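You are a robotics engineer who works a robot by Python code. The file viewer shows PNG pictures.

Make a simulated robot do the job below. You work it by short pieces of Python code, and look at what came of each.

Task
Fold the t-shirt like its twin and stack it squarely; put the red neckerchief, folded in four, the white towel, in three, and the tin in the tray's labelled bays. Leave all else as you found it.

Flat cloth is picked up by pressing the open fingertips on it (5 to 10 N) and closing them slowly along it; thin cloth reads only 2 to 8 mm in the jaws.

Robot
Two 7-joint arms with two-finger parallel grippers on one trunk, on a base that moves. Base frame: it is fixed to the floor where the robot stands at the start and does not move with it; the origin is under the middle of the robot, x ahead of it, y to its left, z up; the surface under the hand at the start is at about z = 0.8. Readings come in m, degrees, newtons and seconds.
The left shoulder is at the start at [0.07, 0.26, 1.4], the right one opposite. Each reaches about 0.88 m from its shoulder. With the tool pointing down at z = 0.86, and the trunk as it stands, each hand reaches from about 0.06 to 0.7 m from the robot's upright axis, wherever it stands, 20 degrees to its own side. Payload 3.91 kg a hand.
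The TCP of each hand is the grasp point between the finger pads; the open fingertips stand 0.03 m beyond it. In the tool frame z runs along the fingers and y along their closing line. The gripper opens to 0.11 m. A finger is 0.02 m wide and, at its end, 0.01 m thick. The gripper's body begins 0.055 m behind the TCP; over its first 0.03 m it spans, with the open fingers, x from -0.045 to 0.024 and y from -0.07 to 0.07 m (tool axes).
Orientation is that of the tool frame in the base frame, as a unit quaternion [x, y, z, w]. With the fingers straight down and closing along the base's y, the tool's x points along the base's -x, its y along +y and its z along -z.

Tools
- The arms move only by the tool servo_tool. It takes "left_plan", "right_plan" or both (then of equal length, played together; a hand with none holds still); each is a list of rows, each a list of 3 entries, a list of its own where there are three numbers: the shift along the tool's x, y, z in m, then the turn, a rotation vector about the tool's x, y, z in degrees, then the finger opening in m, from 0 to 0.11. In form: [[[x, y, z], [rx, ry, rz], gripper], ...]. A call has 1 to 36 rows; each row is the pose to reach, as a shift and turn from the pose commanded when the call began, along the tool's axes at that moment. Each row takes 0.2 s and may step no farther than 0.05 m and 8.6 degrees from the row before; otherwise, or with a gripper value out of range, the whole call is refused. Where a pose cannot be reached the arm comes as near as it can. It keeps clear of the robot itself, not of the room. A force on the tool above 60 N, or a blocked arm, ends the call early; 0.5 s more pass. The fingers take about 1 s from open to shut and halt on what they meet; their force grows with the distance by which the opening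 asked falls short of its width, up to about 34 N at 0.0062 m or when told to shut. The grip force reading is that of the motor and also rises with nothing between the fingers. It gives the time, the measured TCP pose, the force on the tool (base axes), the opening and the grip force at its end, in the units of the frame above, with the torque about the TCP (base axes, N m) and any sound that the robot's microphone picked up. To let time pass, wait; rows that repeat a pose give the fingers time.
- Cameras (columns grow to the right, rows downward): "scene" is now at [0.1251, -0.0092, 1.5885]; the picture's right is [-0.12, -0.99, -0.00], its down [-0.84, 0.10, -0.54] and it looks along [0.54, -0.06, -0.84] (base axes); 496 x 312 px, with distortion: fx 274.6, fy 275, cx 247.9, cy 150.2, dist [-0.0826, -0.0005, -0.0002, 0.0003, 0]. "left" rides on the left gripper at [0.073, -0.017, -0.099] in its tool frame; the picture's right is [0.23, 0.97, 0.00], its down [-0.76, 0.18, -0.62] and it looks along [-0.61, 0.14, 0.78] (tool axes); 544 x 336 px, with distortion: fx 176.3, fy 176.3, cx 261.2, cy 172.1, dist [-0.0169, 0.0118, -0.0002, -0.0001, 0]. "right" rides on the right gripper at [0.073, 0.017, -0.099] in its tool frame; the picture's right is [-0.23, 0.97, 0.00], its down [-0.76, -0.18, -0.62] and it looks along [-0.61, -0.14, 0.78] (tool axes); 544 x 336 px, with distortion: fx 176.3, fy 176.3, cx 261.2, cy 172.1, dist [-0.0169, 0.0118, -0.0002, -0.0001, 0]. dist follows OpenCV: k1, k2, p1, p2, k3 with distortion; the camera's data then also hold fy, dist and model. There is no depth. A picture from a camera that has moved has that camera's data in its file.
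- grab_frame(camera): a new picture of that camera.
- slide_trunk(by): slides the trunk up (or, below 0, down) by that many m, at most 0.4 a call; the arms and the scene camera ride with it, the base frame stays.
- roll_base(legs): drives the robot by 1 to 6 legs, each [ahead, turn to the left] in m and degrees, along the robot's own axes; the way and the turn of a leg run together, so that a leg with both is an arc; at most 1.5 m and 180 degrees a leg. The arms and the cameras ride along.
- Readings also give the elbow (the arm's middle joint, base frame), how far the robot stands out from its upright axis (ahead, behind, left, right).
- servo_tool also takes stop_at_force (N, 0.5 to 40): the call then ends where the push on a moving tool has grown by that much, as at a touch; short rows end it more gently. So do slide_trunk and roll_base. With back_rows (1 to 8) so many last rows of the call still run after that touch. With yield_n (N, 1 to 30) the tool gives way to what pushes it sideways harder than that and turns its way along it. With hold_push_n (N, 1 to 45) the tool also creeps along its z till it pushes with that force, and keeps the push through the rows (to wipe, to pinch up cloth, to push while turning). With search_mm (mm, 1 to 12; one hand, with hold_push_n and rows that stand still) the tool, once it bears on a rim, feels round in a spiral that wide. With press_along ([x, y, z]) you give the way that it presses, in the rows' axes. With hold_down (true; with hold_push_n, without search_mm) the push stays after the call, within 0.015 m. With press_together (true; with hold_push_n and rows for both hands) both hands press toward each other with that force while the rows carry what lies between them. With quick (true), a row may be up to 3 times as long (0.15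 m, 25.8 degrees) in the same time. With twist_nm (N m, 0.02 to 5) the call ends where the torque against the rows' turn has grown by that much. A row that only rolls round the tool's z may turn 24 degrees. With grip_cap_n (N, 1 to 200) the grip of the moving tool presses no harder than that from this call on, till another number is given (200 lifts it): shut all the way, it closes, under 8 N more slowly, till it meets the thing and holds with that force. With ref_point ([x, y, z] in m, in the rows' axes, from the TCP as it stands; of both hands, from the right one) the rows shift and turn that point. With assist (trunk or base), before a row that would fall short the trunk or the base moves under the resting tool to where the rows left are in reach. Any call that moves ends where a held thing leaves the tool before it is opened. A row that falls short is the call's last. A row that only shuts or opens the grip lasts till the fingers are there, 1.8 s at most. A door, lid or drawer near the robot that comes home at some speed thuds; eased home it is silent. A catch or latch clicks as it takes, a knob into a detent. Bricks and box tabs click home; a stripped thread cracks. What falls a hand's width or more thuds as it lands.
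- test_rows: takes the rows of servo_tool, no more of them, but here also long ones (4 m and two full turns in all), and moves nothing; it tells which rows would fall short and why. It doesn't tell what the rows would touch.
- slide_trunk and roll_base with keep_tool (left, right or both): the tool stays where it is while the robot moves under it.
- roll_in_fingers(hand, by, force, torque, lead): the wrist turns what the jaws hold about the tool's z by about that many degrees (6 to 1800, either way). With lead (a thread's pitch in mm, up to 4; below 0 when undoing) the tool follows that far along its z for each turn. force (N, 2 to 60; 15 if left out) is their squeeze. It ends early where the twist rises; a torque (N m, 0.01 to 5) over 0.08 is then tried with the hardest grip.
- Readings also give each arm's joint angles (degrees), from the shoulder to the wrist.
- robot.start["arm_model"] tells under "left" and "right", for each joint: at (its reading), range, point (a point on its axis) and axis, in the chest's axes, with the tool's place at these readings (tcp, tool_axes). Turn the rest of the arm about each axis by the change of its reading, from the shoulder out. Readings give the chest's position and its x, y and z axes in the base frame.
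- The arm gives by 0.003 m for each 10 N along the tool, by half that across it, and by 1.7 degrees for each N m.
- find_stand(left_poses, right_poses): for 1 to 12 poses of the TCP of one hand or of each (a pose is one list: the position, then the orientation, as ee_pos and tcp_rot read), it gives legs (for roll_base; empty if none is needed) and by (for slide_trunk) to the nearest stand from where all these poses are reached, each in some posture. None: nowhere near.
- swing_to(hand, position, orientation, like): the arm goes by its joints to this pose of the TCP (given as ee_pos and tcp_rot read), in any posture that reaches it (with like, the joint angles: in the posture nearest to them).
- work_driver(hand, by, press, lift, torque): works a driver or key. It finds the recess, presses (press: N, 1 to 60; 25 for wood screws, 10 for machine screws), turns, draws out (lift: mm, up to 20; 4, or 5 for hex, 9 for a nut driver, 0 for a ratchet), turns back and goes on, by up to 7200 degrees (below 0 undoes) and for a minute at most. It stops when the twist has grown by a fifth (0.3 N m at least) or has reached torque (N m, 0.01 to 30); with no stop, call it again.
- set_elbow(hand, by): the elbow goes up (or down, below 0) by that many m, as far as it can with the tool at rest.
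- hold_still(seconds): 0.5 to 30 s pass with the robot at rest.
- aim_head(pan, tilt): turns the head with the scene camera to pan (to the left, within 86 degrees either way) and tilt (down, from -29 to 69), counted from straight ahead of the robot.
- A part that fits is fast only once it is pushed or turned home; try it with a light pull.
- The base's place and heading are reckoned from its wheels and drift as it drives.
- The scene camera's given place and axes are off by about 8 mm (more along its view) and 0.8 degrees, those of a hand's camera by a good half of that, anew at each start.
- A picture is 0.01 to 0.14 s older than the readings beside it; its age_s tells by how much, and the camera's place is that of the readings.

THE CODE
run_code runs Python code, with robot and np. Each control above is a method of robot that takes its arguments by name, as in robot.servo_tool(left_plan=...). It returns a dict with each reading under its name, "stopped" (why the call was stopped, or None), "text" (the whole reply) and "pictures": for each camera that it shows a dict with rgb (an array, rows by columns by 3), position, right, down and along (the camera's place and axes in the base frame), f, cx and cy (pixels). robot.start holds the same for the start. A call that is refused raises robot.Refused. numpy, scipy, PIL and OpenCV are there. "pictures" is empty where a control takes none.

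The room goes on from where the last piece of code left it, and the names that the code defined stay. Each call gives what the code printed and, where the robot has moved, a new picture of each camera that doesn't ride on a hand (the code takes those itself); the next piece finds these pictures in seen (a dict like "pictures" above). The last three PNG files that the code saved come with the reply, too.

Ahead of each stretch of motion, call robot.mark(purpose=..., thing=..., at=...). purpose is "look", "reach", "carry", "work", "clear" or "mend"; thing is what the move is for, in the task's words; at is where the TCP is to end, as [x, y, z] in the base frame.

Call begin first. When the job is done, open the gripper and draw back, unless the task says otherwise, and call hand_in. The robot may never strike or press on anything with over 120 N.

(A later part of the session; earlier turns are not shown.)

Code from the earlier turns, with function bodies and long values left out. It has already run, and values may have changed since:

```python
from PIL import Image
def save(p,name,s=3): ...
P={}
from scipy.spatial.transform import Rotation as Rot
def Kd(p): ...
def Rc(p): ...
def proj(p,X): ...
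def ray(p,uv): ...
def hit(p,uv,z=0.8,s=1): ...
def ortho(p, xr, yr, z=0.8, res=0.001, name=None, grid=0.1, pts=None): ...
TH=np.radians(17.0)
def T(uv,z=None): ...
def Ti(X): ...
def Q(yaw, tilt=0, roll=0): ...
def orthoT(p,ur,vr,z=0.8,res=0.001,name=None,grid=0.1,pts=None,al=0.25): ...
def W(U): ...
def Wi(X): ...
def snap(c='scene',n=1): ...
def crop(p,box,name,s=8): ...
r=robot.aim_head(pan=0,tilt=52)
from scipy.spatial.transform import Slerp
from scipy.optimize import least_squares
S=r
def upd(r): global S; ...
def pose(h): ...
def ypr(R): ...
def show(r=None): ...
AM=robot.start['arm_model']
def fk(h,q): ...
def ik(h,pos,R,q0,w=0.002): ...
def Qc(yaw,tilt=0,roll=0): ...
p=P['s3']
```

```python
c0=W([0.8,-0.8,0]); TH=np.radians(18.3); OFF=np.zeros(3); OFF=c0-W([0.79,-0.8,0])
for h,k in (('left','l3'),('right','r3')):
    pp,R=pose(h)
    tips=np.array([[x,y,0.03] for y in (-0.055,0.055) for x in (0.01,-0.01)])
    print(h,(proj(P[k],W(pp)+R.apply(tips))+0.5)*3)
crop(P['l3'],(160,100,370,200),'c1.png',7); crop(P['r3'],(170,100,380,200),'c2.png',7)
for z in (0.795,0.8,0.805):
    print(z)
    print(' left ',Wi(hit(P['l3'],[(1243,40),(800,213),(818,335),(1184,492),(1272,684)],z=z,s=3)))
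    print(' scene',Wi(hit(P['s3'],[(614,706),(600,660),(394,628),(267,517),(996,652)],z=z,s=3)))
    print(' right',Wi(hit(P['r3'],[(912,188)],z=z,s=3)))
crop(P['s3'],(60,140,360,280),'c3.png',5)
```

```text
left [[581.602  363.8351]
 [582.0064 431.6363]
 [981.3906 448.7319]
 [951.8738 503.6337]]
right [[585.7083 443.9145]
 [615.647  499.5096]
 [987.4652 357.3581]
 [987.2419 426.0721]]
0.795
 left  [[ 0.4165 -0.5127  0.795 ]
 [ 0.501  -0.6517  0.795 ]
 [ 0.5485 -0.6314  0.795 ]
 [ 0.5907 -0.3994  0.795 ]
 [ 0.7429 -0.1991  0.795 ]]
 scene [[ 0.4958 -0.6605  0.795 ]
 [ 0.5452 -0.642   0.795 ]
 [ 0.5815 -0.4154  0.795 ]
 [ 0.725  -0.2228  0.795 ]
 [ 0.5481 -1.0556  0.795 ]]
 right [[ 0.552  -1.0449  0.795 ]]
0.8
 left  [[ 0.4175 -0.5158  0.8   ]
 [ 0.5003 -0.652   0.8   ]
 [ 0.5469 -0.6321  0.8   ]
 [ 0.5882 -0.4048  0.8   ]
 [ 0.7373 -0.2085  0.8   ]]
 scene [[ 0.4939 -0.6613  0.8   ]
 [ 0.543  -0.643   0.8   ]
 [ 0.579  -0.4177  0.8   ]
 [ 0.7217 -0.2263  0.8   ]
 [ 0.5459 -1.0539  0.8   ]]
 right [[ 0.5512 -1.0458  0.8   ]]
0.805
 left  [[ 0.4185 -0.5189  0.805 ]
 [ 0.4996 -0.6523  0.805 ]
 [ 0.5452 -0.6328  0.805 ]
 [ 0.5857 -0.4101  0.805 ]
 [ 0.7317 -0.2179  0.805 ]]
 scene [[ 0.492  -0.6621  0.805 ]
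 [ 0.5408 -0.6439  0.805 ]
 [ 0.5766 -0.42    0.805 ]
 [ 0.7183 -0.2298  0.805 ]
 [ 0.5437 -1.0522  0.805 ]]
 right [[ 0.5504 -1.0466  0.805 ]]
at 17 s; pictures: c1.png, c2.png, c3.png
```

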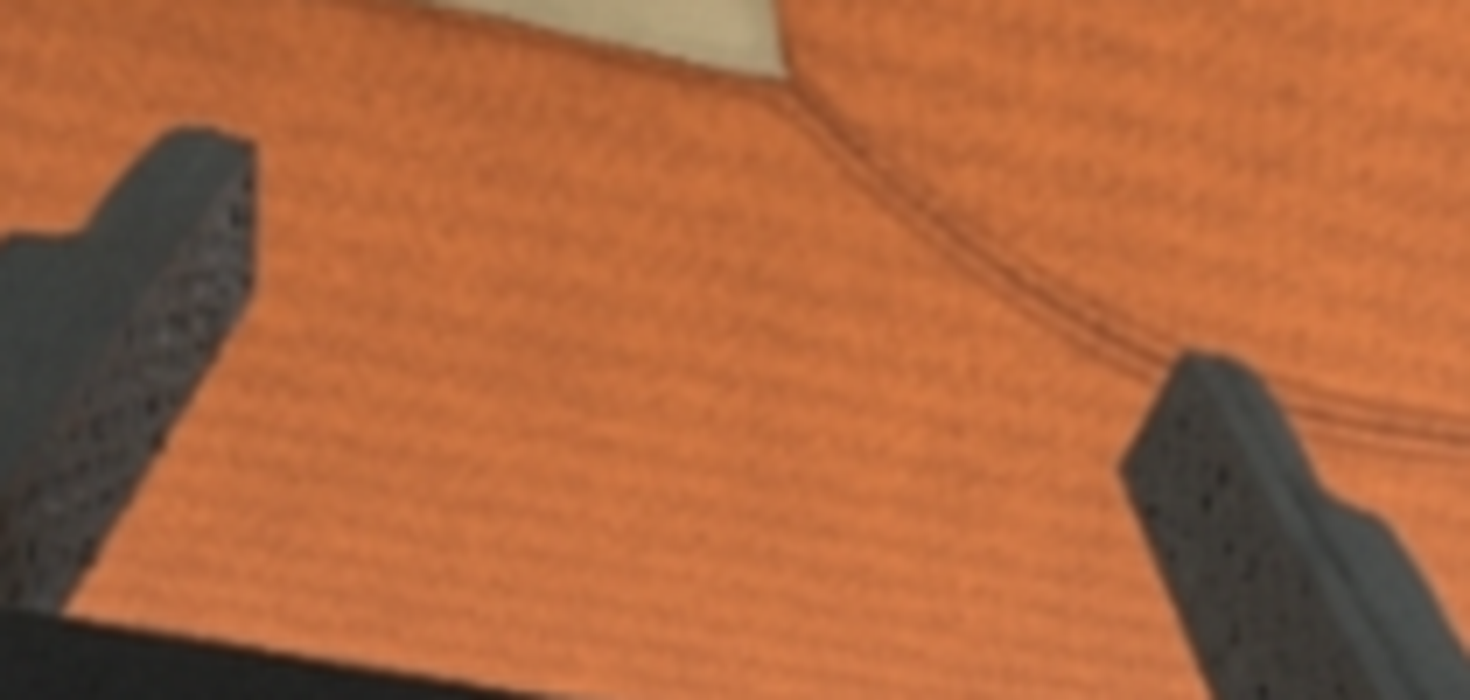

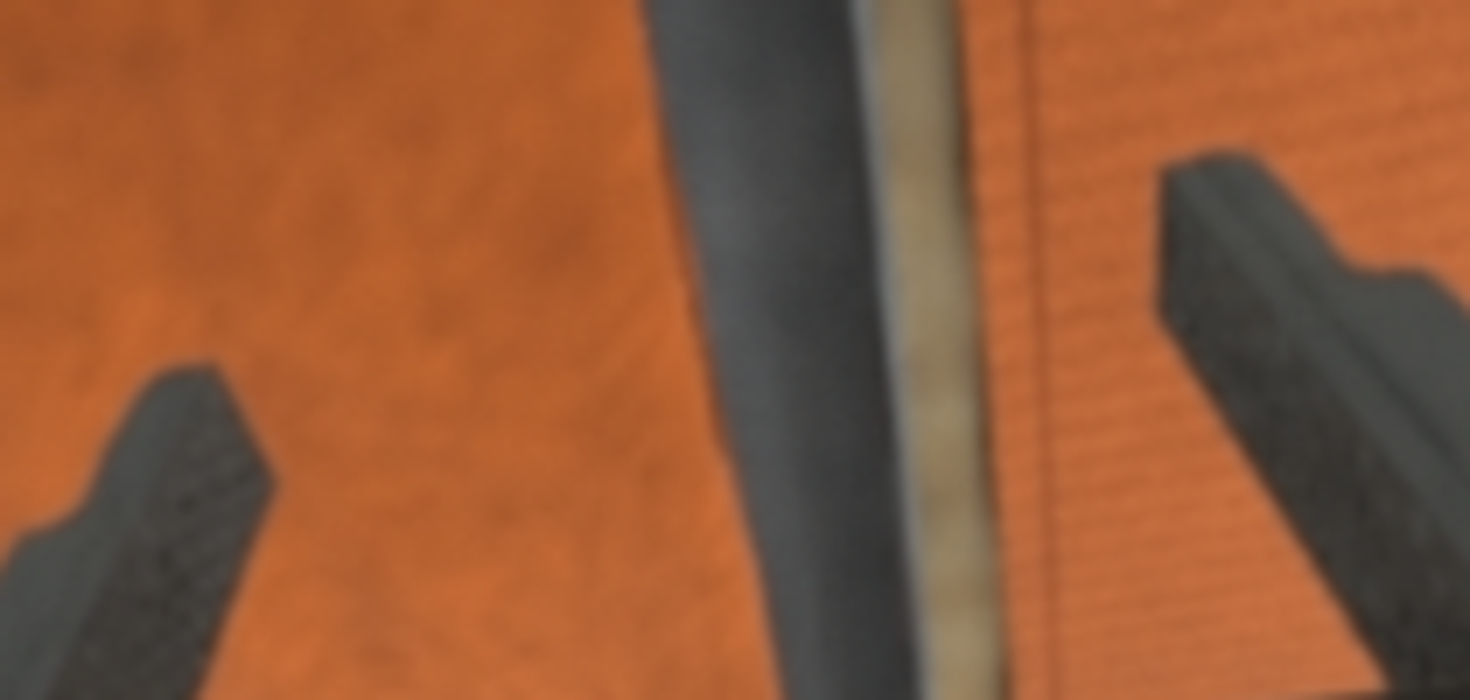

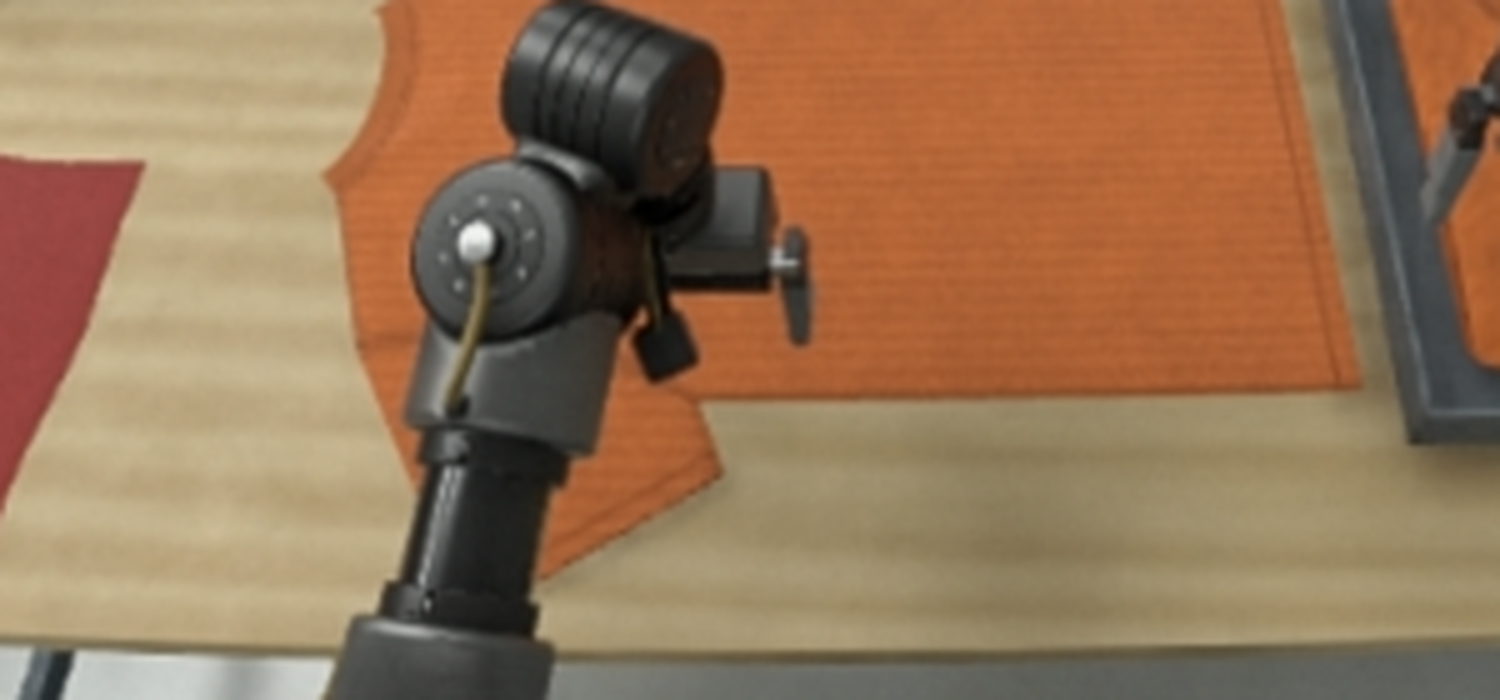

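```python
def corr(p,c):
    q=dict(p); R=Rc(p)
    q['position']=p['position']+c[:3]@R
    R2=Rot.from_rotvec(np.radians(c[3:6])).as_matrix()@R
    q['right'],q['down'],q['along']=R2; return q
RAW=dict(P)
def px(uv,s=3,o=(0,0)): return (np.array(uv,float)+0.5)/s-0.5+o
obs_known=[]; obs_sh=[]
def tipsW(S_,h,loc): return np.array(S_[h+'_ee_pos'])+Rot.from_quat(S_[h+'_tcp_rot']).apply(loc)
tips=np.array([[x,y,0.03] for y in (-0.055,0.055) for x in (0.009,-0.009)])
for X,uv in zip(tipsW(S,'left',tips),[(257,146),(256,295),(1187,350),(1120,467)]): obs_known.append(('left','l3',X,px(uv,7,(160,100)),0.5))
for X,uv in zip(tipsW(S,'right',tips),[(214,363),(277,483),(1162,170),(1159,318)]): obs_known.append(('right','r3',X,px(uv,7,(170,100)),0.5))
obs_known.append(('scene','s3',tipsW(S,'left',[0.009,-0.059,0.03]),px((799,345),5,(60,140)),0.8))
obs_known.append(('scene','s3',tipsW(S,'right',[0.009,0.059,0.03]),px((1431,226),5,(60,140)),0.8))
obs_known.append(('scene','scene',tipsW(robot.start,'left',[0.009,-0.059,0.03]),px((606,552)),0.8))
obs_known.append(('scene','scene',tipsW(robot.start,'right',[0.009,0.059,0.03]),px((974,443)),0.8))
obs_known.append(('scene','s1',tipsW(robot.start,'right',[0.009,0.059,0.03]),px((565,680)),0.8))
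for a,b in [((800,213),(722,475)),((818,335),(701,402)),((1184,492),(356,345)),((1272,684),(146,162))]:
    obs_sh.append([('left','l3',px(a)),('scene','s3',px(b,5,(60,140)))])
obs_sh.append([('right','r3',px((912,188))),('scene','s3',px((1361,386),5,(60,140)))])
obs_sh.append([('left','left',px((218,171))),('scene','scene',px((785,573))),('right','right',px((1318,46))),('scene','s1',px((473,914)))])
obs_sh.append([('left','left',px((996,123))),('scene','scene',px((509,685)))])
obs_sh.append([('right','right',px((1282,526))),('scene','scene',px((686,367))),('scene','s1',px((258,773)))])
obs_sh.append([('right','right',px((686,381))),('scene','scene',px((1041,477))),('scene','s1',px((653,662)))])
obs_sh.append([('right','right',px((1086,584))),('scene','scene',px((794,338))),('scene','s1',px((354,680)))])
obs_sh.append([('scene','scene',px((765,108))),('scene','s1',px((216,475)))])
obs_sh.append([('scene','scene',px((1083,80))),('scene','s1',px((503,318)))])
obs_sh.append([('scene','scene',px((1293,268))),('scene','s1',px((741,382)))])
ci={'scene':0,'left':1,'right':2}
def BA(zfix=None):
    x0=np.r_[np.zeros(18),0.803,np.concatenate([hit(RAW[o[0][1]],o[0][2])[0,:2] for o in obs_sh])]
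    sig=np.r_[[.005,.005,.008,.5,.5,.5],[.003,.003,.004,.3,.3,.3],[.003,.003,.004,.3,.3,.3]]
    def f(x):
        res=list(x[:18]/sig); C=x[:18].reshape(3,6)
        if zfix: res.append((x[18]-zfix)/0.001)
        for c,k,X,uv,s in obs_known: res+=list((proj(corr(RAW[k],C[ci[c]]),X)[0]-uv)/s)
        for i,o in enumerate(obs_sh):
            X=np.r_[x[19+2*i:21+2*i],x[18]]
            for c,k,uv in o: res+=list((proj(corr(RAW[k],C[ci[c]]),X)[0]-uv)/0.6)
        return np.array(res)
    s=least_squares(f,x0,x_scale=np.r_[sig,np.full(len(x0)-18,.003)],loss='soft_l1')
    print('z',s.x[18],'rms',np.sqrt(np.mean(s.fun**2)),np.abs(s.fun).max()); print(s.x[:18].reshape(3,6))
    return {c:s.x[:18].reshape(3,6)[i] for c,i in ci.items()},s.x[18]
CAL,ZT=BA()
def cam(c='scene',n=3): return corr(snap(c,n),CAL[c])
ps=corr(RAW['s3'],CAL['scene']); pl=corr(RAW['l3'],CAL['left']); pr=corr(RAW['r3'],CAL['right'])
print(Wi(hit(pl,[(1243,40),(800,213),(818,335),(1184,492)],z=ZT,s=3)),Wi(hit(pr,[(912,188)],z=ZT,s=3)))
print(Wi(hit(ps,[(568,272),(650,305),(636,330),(927,326),(996,652),(600,660),(374,525),(406,428),(20,793),(760,806),(1470,775),(760,254)],z=ZT,s=3)))
print('twin',Wi(hit(pr,[(777,256),(301,348)],z=0.82,s=3)),Wi(hit(ps,[(1066,640),(1310,643),(1015,408),(1056,397)],z=0.82,s=3)))
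```

```text
z 0.7981407761188274 rms 0.6018890066003382 2.282712277740586
[[ 0.0012 -0.0031 -0.0053 -0.1864  0.3317 -0.3254]
 [-0.0019  0.0007  0.0004 -0.0419  0.0735  0.4468]
 [-0.0044 -0.0037  0.0013  0.1866  0.0956  0.0746]]
[[ 0.4178 -0.5186  0.7981]
 [ 0.5019 -0.6548  0.7981]
 [ 0.5486 -0.6346  0.7981]
 [ 0.5884 -0.4067  0.7981]] [[ 0.5487 -1.0507  0.7981]]
[[ 1.1742 -0.5272  0.7981]
 [ 1.0961 -0.6567  0.7981]
 [ 1.0442 -0.6401  0.7981]
 [ 1.0442 -1.0517  0.7981]
 [ 0.5506 -1.0513  0.7981]
 [ 0.5496 -0.6361  0.7981]
 [ 0.721  -0.3498  0.7981]
 [ 0.8704 -0.3526  0.7981]
 [ 0.3955 -0.0471  0.7981]
 [ 0.4002 -0.7997  0.7981]
 [ 0.3923 -1.5206  0.7981]
 [ 1.2088 -0.8191  0.7981]]
twin [[ 0.5581 -1.1202  0.82  ]
 [ 0.541  -1.3796  0.82  ]] [[ 0.5518 -1.1201  0.82  ]
 [ 0.5374 -1.3849  0.82  ]
 [ 0.8696 -1.1341  0.82  ]
 [ 0.8874 -1.1918  0.82  ]]
at 17 s; pictures: none, as the robot has not moved
```

```python
from scipy.ndimage import gaussian_filter1d
GRIP={'left':0.11,'right':0.11}
def plan(wp,speed=0.2,rs=35,n=None,smooth=0.08,ease=True,start=None):
    # wp: {hand:[(pos,R|None,grip|None),...]} equal counts, passed together
    hs=list(wp); K=len(wp[hs[0]]); D={}
    for h in hs:
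        p0,R0=(start or {}).get(h) or pose(h); ps=[p0];Rs=[R0];gs=[GRIP[h]]
        for w in wp[h]:
            ps.append(np.array(w[0],float)); Rs.append(w[1] if len(w)>1 and w[1] is not None else Rs[-1]); gs.append(w[2] if len(w)>2 and w[2] is not None else gs[-1])
        D[h]=(np.array(ps),Rs,np.array(gs))
    dt=np.array([max(max(np.linalg.norm(D[h][0][k+1]-D[h][0][k])/speed,np.degrees((D[h][1][k+1]*D[h][1][k].inv()).magnitude())/rs,abs(D[h][2][k+1]-D[h][2][k])/0.1,1e-3) for h in hs) for k in range(K)])
    tk=np.r_[0,np.cumsum(dt)]; Tt=tk[-1]
    N=n or max(1,int(np.ceil(Tt/0.2))+(2 if ease else 0))
    w=np.ones(N)
    if ease and N>=4: w[[0,-1]]=0.35; w[[1,-2]]=0.7
    s=np.cumsum(w)/w.sum()*Tt; s[-1]=Tt
    td=np.linspace(0,Tt,400); out={}
    for h in hs:
        ps,Rs,gs=D[h]
        Pd=np.stack([np.interp(td,tk,ps[:,i]) for i in range(3)],1)
        if smooth and K>1:
            ext=np.r_[2*Pd[0]-Pd[:0:-1],Pd,2*Pd[-1]-Pd[-2::-1]]
            Pd=gaussian_filter1d(ext,min(smooth/Tt,0.1)*400,axis=0)[399:799]
        sl=Slerp(tk,Rot.concatenate(Rs))
        out[h]=[(np.array([np.interp(t,td,Pd[:,i]) for i in range(3)]),sl(min(t,Tt)),float(np.interp(t,tk,gs))) for t in s]
    return out
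def rows(h,seq,st=None):
    p0,R0=st or pose(h)
    return [[[float(x) for x in R0.inv().apply(W(p)-W(p0))],[float(x) for x in np.degrees((R0.inv()*R).as_rotvec())],float(np.clip(g,0,0.11))] for p,R,g in seq]
def test(pl):
    N=len(next(iter(pl.values()))); idx=np.unique(np.linspace(0,N-1,min(N,36)).round().astype(int))
    r=robot.test_rows(**{h+'_plan':rows(h,[s[i] for i in idx]) for h,s in pl.items()}); print('test',N,r['text']); return r
def run(pl,quiet=False,start=None,**kw):
    N=len(next(iter(pl.values()))); nc=int(np.ceil(N/36)); b=np.linspace(0,N,nc+1).round().astype(int)
    st=dict(start or {})
    for a,e in zip(b[:-1],b[1:]):
        r=upd(robot.servo_tool(**{h+'_plan':rows(h,s[a:e],st.get(h)) for h,s in pl.items()},**kw))
        for h,s in pl.items(): GRIP[h]=s[e-1][2]; st[h]=s[e-1][:2]
        if r['stopped']: break
    if not quiet or r['stopped']: show(r)
    return r
def go(speed=0.2,rs=35,n=None,smooth=0.08,left=None,right=None,quiet=False,**kw):
    wp={h:w for h,w in (('left',left),('right',right)) if w}
    return run(plan(wp,speed,rs,n,smooth),quiet=quiet,**kw)
def mark(purpose,thing,at): robot.mark(purpose=purpose,thing=thing,at=[float(x) for x in W(at)])
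QL,QR=Q(-90),Q(90)
gl=np.array([0.455,-0.524,0.90]); gr=np.array([0.581,-1.031,0.90])
mark('reach','t-shirt',gl)
upd(robot.swing_to(hand='left',position=list(W(gl+[0,0,0.03])),orientation=list(QL.as_quat()),like=[54,38,-103,98,-57,-33,54]))
go(left=[(gl,QL,0.04)],right=[(gr,QR,0.04)],rs=40)
pl=cam('left');pr=cam('right');save(pl,'l.png',2);save(pr,'r.png',2)
```

```text
t 23.5 stopped None base [ 0.06   -0.7864  1.4011] -0.6000000000000014
  left [ 0.4557 -0.524   0.8999] ypr [-90.   -0.2   0. ] F [0.2 0.  0. ] w 0.0391 ff 0.0 elb [ 0.417 -0.314  1.266] q [66.0, 39.1, -107.1, 106.9, -63.5, -26.9, 64.9]
  right [ 0.5814 -1.031   0.8994] ypr [90.  -0.2  0. ] F [-0.  -0.1 -0.1] w 0.0391 ff 0.1 elb [ 0.472 -1.178  1.311] q [77.9, 23.6, -121.6, 80.0, -52.6, -5.1, 57.2]
   ["left joints allow a turn about the tool's z of: [240.0, -110.0]", "right joints allow a turn about the tool's z of: [130.0, -240.0]"]
at 24 s; pictures: scene, l.png, r.png
```

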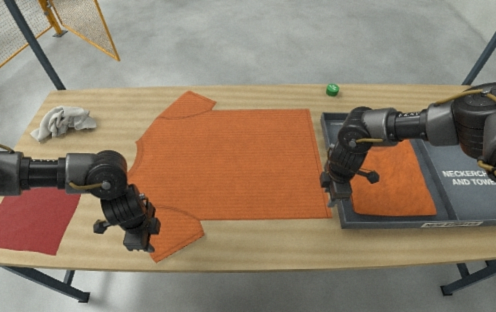

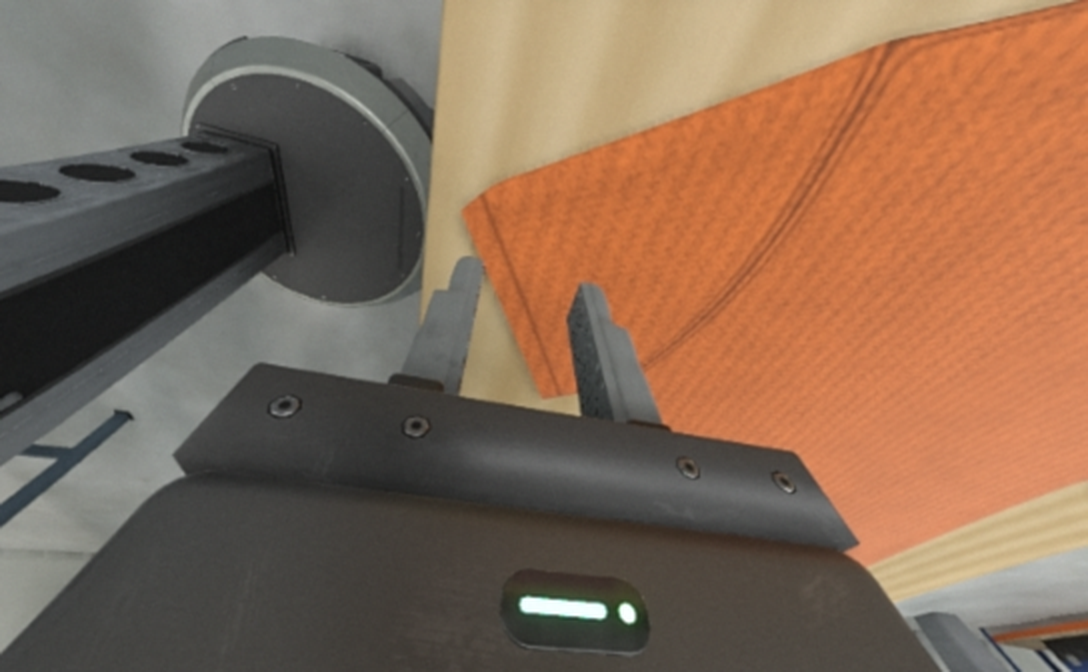

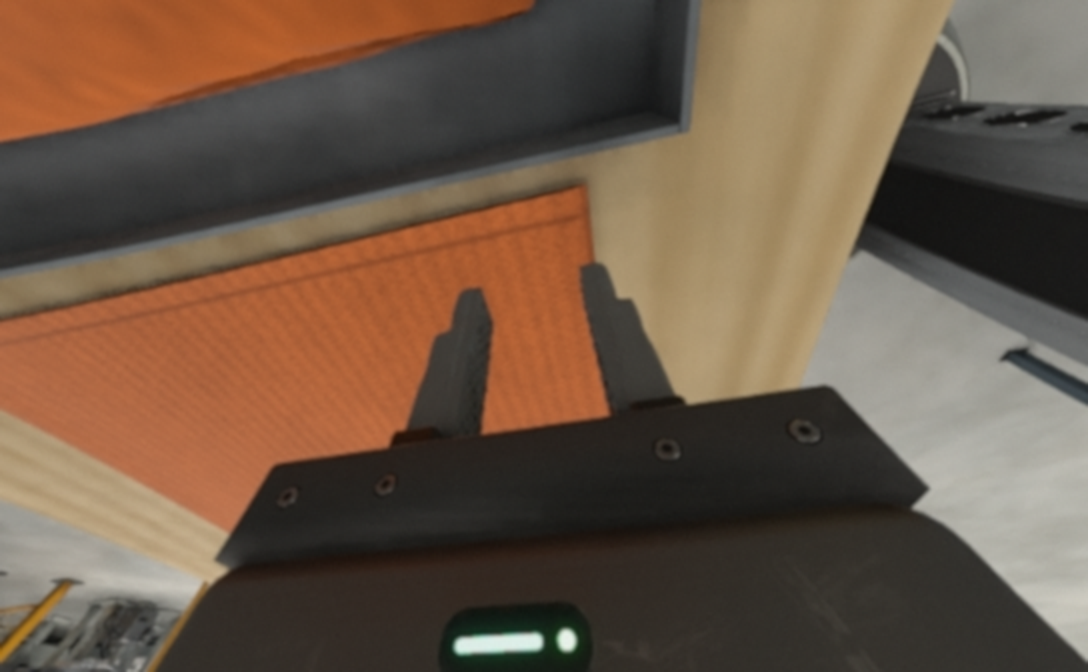

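```python
print(Wi(hit(pl,[(462,212),(543,398),(892,42)],z=ZT,s=2)),Wi(hit(pr,[(585,184)],z=ZT,s=2)))
for z in (0.2,0.25,0.3): print(z,Wi(hit(pl,[(273,148),(288,245),(196,128),(425,190),(186,120)],z=z,s=2))-Wi(S['chest position'])*[1,1,0])
gl[2]=gr[2]=0.838
mark('reach','t-shirt',gl)
go(left=[(gl,QL)],right=[(gr,QR)],speed=0.12)
def still(g,n): return [[[0,0,0],[0,0,0],float(g)] for i in range(n)]
r=upd(robot.servo_tool(left_plan=still(0.04,6),right_plan=still(0.04,6),hold_push_n=7)); show()
pl=cam('left');pr=cam('right');save(pl,'l.png',2);save(pr,'r.png',2)
```

```text
[[ 0.4177 -0.5222  0.7981]
 [ 0.5019 -0.6569  0.7981]
 [ 0.5884 -0.4083  0.7981]] [[ 0.55   -1.052   0.7981]]
0.2 [[-0.0871  0.0933  0.2   ]
 [-0.0927 -0.1174  0.2   ]
 [-0.2256  0.0945  0.2   ]
 [ 0.2169  0.0832  0.2   ]
 [-0.2395  0.1044  0.2   ]]
0.25 [[-0.0581  0.1084  0.25  ]
 [-0.0633 -0.0891  0.25  ]
 [-0.1879  0.1095  0.25  ]
 [ 0.2269  0.0989  0.25  ]
 [-0.2009  0.1188  0.25  ]]
0.3 [[-0.029   0.1235  0.3   ]
 [-0.0339 -0.0608  0.3   ]
 [-0.1501  0.1245  0.3   ]
 [ 0.2369  0.1146  0.3   ]
 [-0.1623  0.1332  0.3   ]]
t 25.0 stopped None base [ 0.0602 -0.7862  1.4011] -0.6000000000000014
  left [ 0.455  -0.5243  0.838 ] ypr [-90.    0.3  -0.1] F [0.3 0.  0.2] w 0.0391 ff 0.1 elb [ 0.404 -0.326  1.229] q [59.1, 36.9, -107.7, 96.3, -54.8, -27.7, 55.0]
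  right [ 0.5812 -1.0306  0.8384] ypr [90.   0.1  0.1] F [-0.1  0.3  0.1] w 0.0391 ff 0.1 elb [ 0.465 -1.157  1.265] q [70.6, 20.2, -122.4, 68.8, -47.4, -4.1, 51.8]
   ["left joints allow a turn about the tool's z of: [240.0, -130.0]", "right joints allow a turn about the tool's z of: [330.0, -240.0]"]
t 26.4 stopped None base [ 0.0586 -0.7863  1.4013] -0.6000000000000014
  left [ 0.4546 -0.5242  0.8324] ypr [-90.    0.3  -0.1] F [0.5 0.5 7.5] w 0.0391 ff 0.4 elb [ 0.404 -0.328  1.225] q [58.4, 36.6, -107.7, 95.1, -53.9, -27.7, 53.9]
  right [ 0.5807 -1.031   0.8323] ypr [89.9  0.1 -0.2] F [-0.5 -0.3  8. ] w 0.0391 ff 0.0 elb [ 0.462 -1.155  1.259] q [69.7, 19.9, -122.4, 67.3, -46.7, -3.9, 51.1]
   ["left joints allow a turn about the tool's z of: [240.0, -130.0]", "right joints allow a turn about the tool's z of: [330.0, -230.0]"]
at 26 s; pictures: scene, l.png, r.png
```

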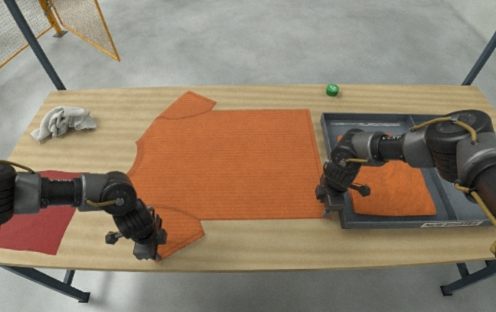

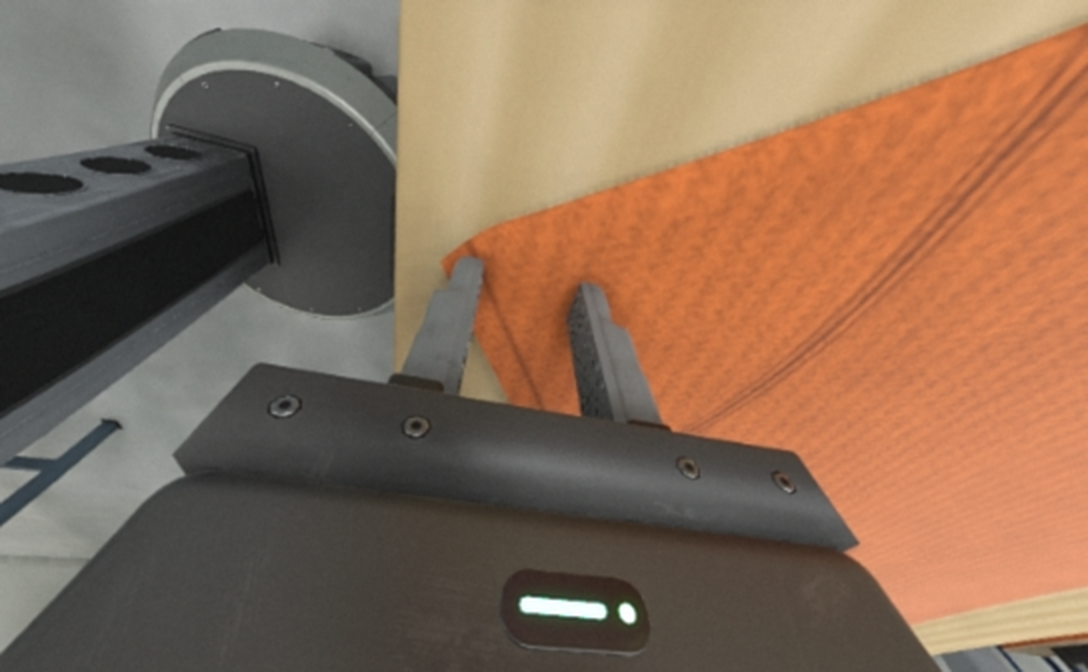

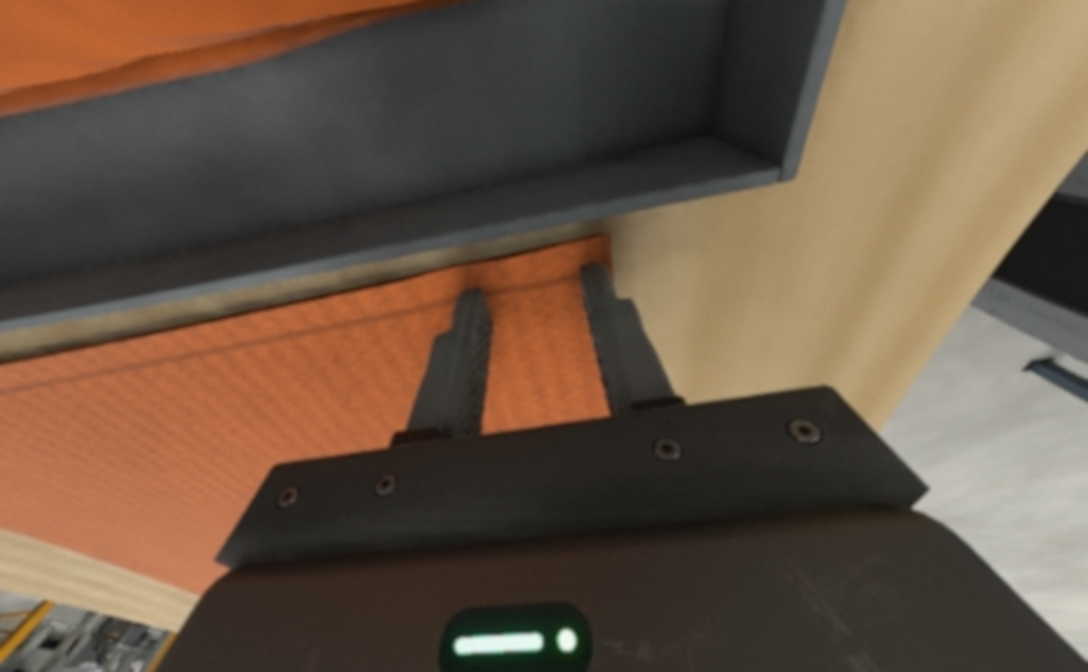

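```python
def pinch(hs,push=7,step=0.005):
    g0=max(GRIP[h] for h in hs); n=int(np.ceil(g0/step))
    pl={h+'_plan':[[[0,0,0],[0,0,0],float(GRIP[h]*(1-(i+1)/n))] for i in range(n)]+still(0,2) for h in hs}
    r=upd(robot.servo_tool(**pl,hold_push_n=push))
    for h in hs: GRIP[h]=0.0
    show(); return r
def hands(name='h.png',s=2):
    global pl,pr
    pl=cam('left');pr=cam('right')
    im=np.concatenate([pl['rgb'][:260,60:480],pr['rgb'][:260,60:480]],1)
    Image.fromarray(im).resize((im.shape[1]*s,im.shape[0]*s),Image.LANCZOS).save(name)
pinch(['left','right']); hands()
```

```text
t 30.4 stopped None base [ 0.0584 -0.7864  1.4012] -0.6000000000000014
  left [ 0.454  -0.5244  0.8325] ypr [-90.1   0.4   0.2] F [0.8 0.6 6.5] w 0.0025 ff 34.1 elb [ 0.403 -0.327  1.225] q [58.3, 36.7, -107.5, 95.3, -53.9, -27.9, 53.8]
  right [ 0.5802 -1.0305  0.8326] ypr [89.9  0.1 -0.3] F [-1.4  0.2  7.5] w 0.0042 ff 34.2 elb [ 0.462 -1.155  1.259] q [69.7, 19.9, -122.2, 67.6, -46.9, -4.3, 51.2]
   ["left joints allow a turn about the tool's z of: [240.0, -130.0]", "right joints allow a turn about the tool's z of: [330.0, -230.0]"]
at 30 s; pictures: scene, h.png
```

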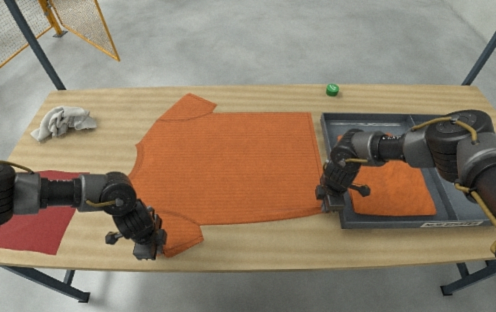

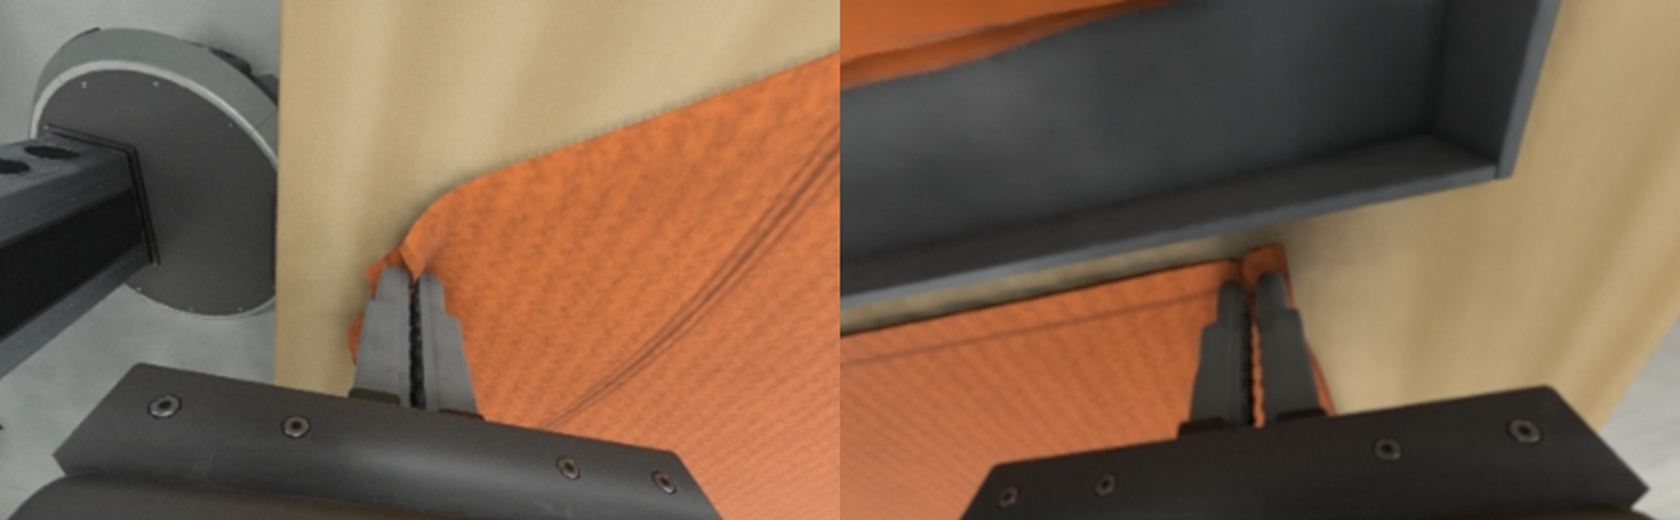

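```python
a,_=pose('left'); b,_=pose('right')
mark('work','t-shirt',a+[-0.15,0,0.02])
go(left=[(a+[-0.01,0,0.012],QL),(a+[-0.15,0,0.015],QL)],right=[(b+[-0.01,0.001,0.012],QR),(b+[-0.15,0.003,0.015],QR)],speed=0.1)
ps=cam(); orthoT(ps,(0.2,1.2),(-1.3,-0.1),z=0.802,res=0.001,name='o.png'); hands()
```

```text
t 32.9 stopped None base [ 0.0603 -0.7865  1.4005] -0.6000000000000014
  left [ 0.3049 -0.5244  0.845 ] ypr [-90.1  -0.1  -0.3] F [ 0.9 -0.2 -0.1] w 0.0025 ff 34.0 elb [ 0.357 -0.297  1.199] q [50.0, 42.1, -112.2, 118.2, -55.3, -48.0, 67.0]
  right [ 0.431  -1.0283  0.8457] ypr [89.9  0.1  0.1] F [ 0.4  0.2 -0.2] w 0.0042 ff 34.5 elb [ 0.432 -1.22   1.255] q [67.5, 30.5, -123.1, 101.7, -48.7, -27.2, 66.4]
   ["left joints allow a turn about the tool's z of: [250.0, -110.0]", "right joints allow a turn about the tool's z of: [110.0, -240.0]"]
at 33 s; pictures: scene, o.png, h.png
```

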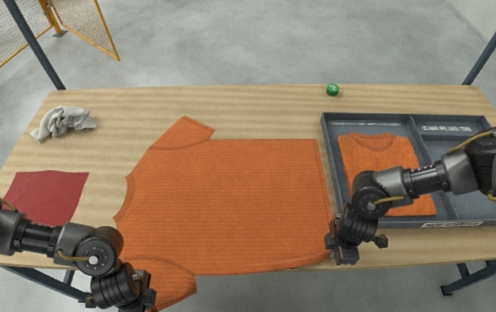

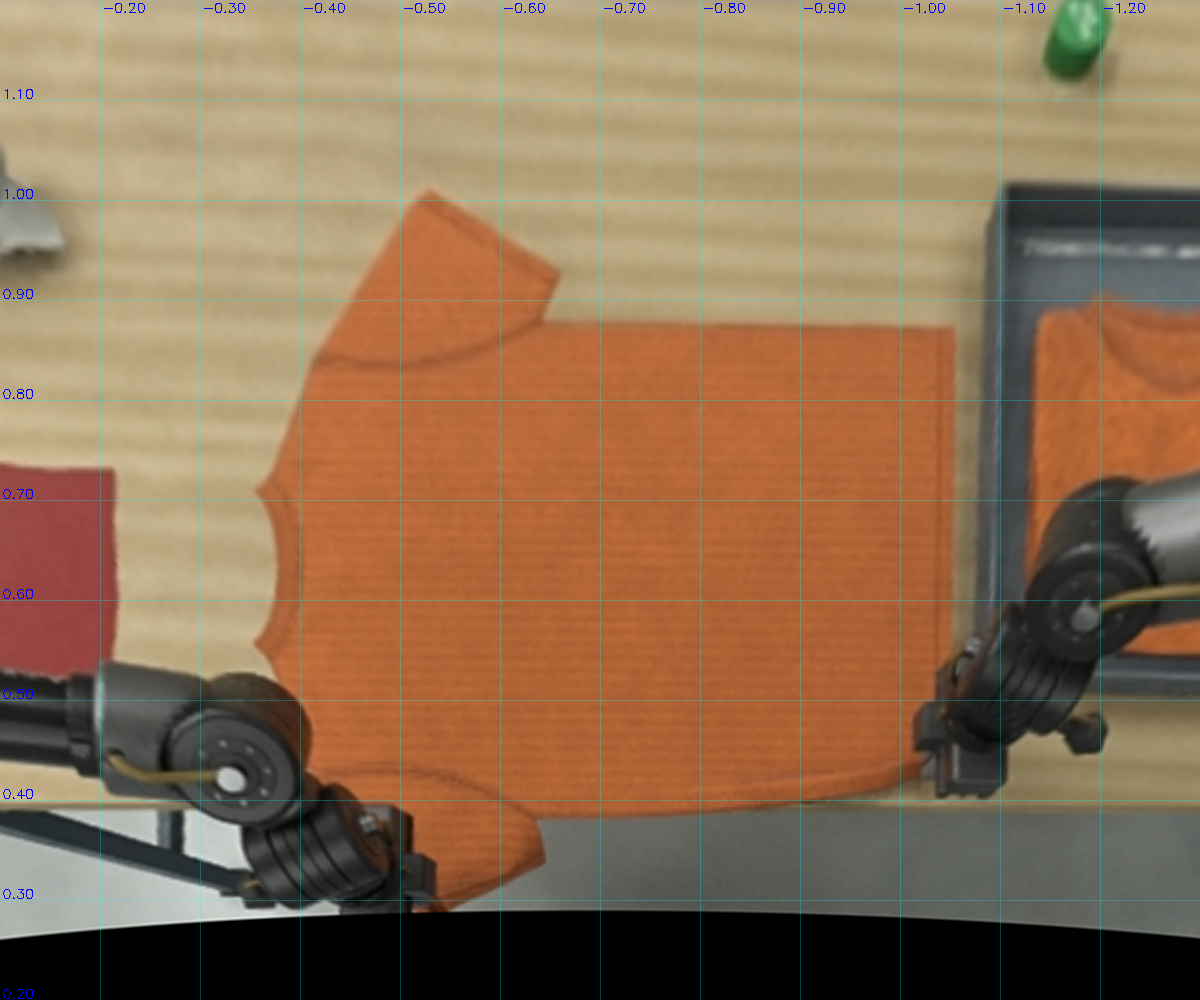

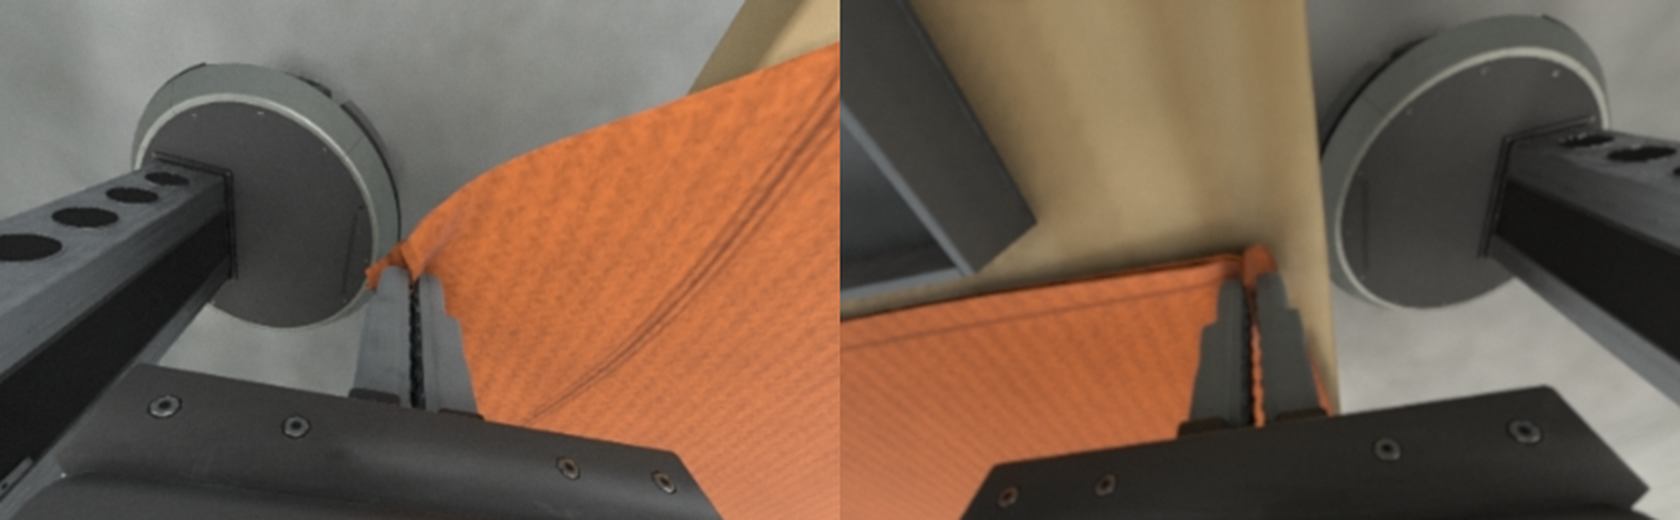

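```python
def arc(p0,p1,H,n=12,pw=1.0):
    p0=np.array(p0,float);p1=np.array(p1,float); out=[]
    for i in range(1,n+1):
        t=i/n; s=0.75*(1-np.cos(np.pi*t))/2+0.25*t
        q=p0+(p1-p0)*s; q[2]+=H*np.sin(np.pi*t)**pw; out.append(q)
    return out
a,_=pose('left'); b,_=pose('right')
a1=np.array([0.687,-0.524,0.846]); b1=np.array([0.555,-1.030,0.846])
mark('work','t-shirt',a1)
p_=plan({'left':[(q,QL) for q in arc(a,a1,0.15)],'right':[(q,QR) for q in arc(b,b1,0.06)]},speed=0.14)
test(p_)
run(p_)
ps=cam(); orthoT(ps,(0.3,1.1),(-1.3,-0.1),z=0.805,res=0.001,name='o.png'); hands()
```

```text
test 21 every row is in reach
t 38.1 stopped None base [ 0.0601 -0.7862  1.4006] -0.6000000000000014
  left [ 0.6866 -0.5233  0.8468] ypr [-90.   -0.2   0. ] F [-0.2 -0.3  0.1] w 0.0025 ff 34.3 elb [ 0.47  -0.528  1.228] q [65.7, 4.1, -125.8, 18.8, -51.9, 23.1, 31.3]
  right [ 0.5546 -1.0298  0.8459] ypr [89.9  0.1  0.1] F [0.  0.7 0.3] w 0.0042 ff 33.7 elb [ 0.458 -1.177  1.267] q [70.7, 23.5, -120.5, 77.0, -49.0, -9.1, 54.5]
   ["left joints allow a turn about the tool's z of: [220.0, -140.0]", "right joints allow a turn about the tool's z of: [140.0, -240.0]"]
at 38 s; pictures: scene, o.png, h.png
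```

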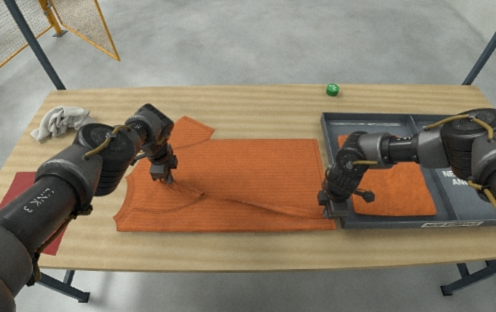

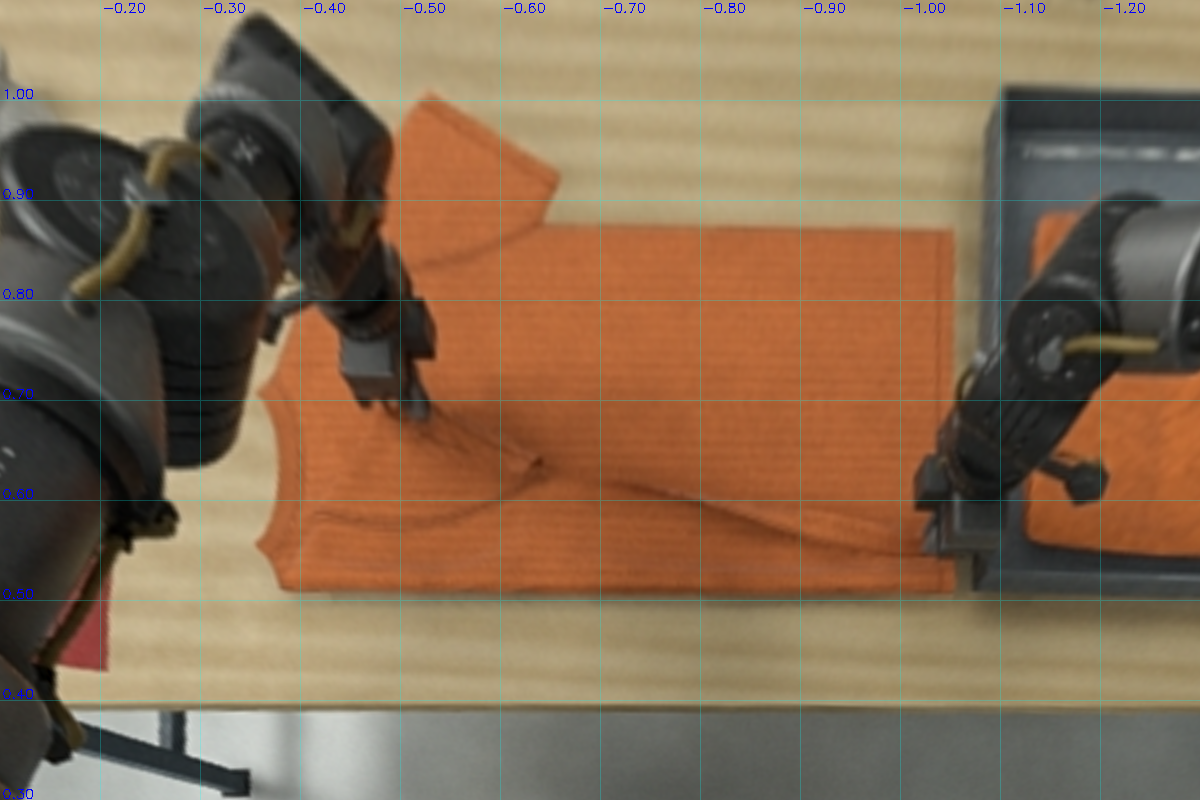

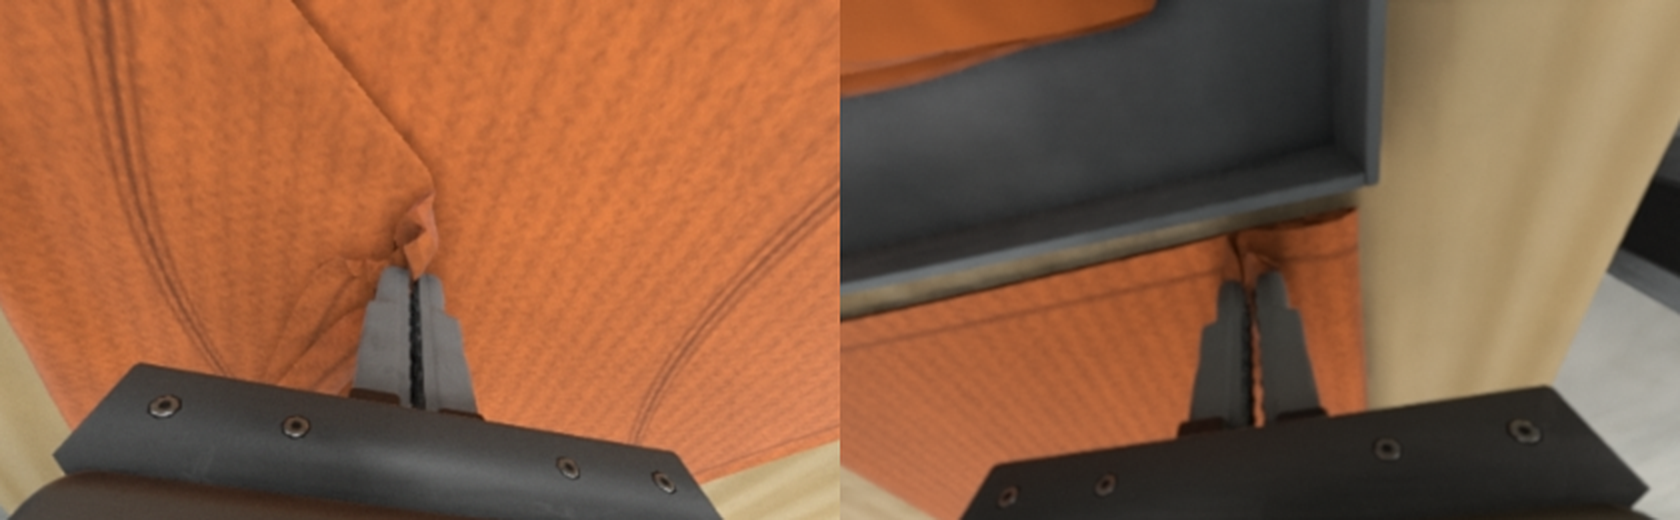

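```python
a,_=pose('left'); b,_=pose('right')
mark('clear','t-shirt',a+[0.01,0,0])
go(left=[(a+[0.005,0,0],QL,0.04)],right=[(b+[0.01,0,0],QR,0.04)],n=4)
ps=cam(); orthoT(ps,(0.3,1.1),(-1.3,-0.1),z=0.805,res=0.001,name='o.png'); hands()
```

```text
t 39.2 stopped None base [ 0.0602 -0.7863  1.4006] -0.6000000000000014
  left [ 0.6921 -0.5232  0.8466] ypr [-90.   -0.2  -0.1] F [ 0.   0.  -0.1] w 0.0403 ff 0.0 elb [ 0.468 -0.539  1.222] q [65.2, 2.1, -134.7, 15.7, -47.8, 30.7, 36.6]
  right [ 0.5653 -1.0297  0.8451] ypr [90.3 -0.3  0.2] F [-0.3  0.2  0. ] w 0.0399 ff 0.1 elb [ 0.461 -1.169  1.267] q [70.7, 22.2, -120.5, 74.0, -49.5, -7.7, 53.3]
   ["left joints allow a turn about the tool's z of: [220.0, -130.0]", "right joints allow a turn about the tool's z of: [140.0, -240.0]"]
at 40 s; pictures: scene, o.png, h.png
```

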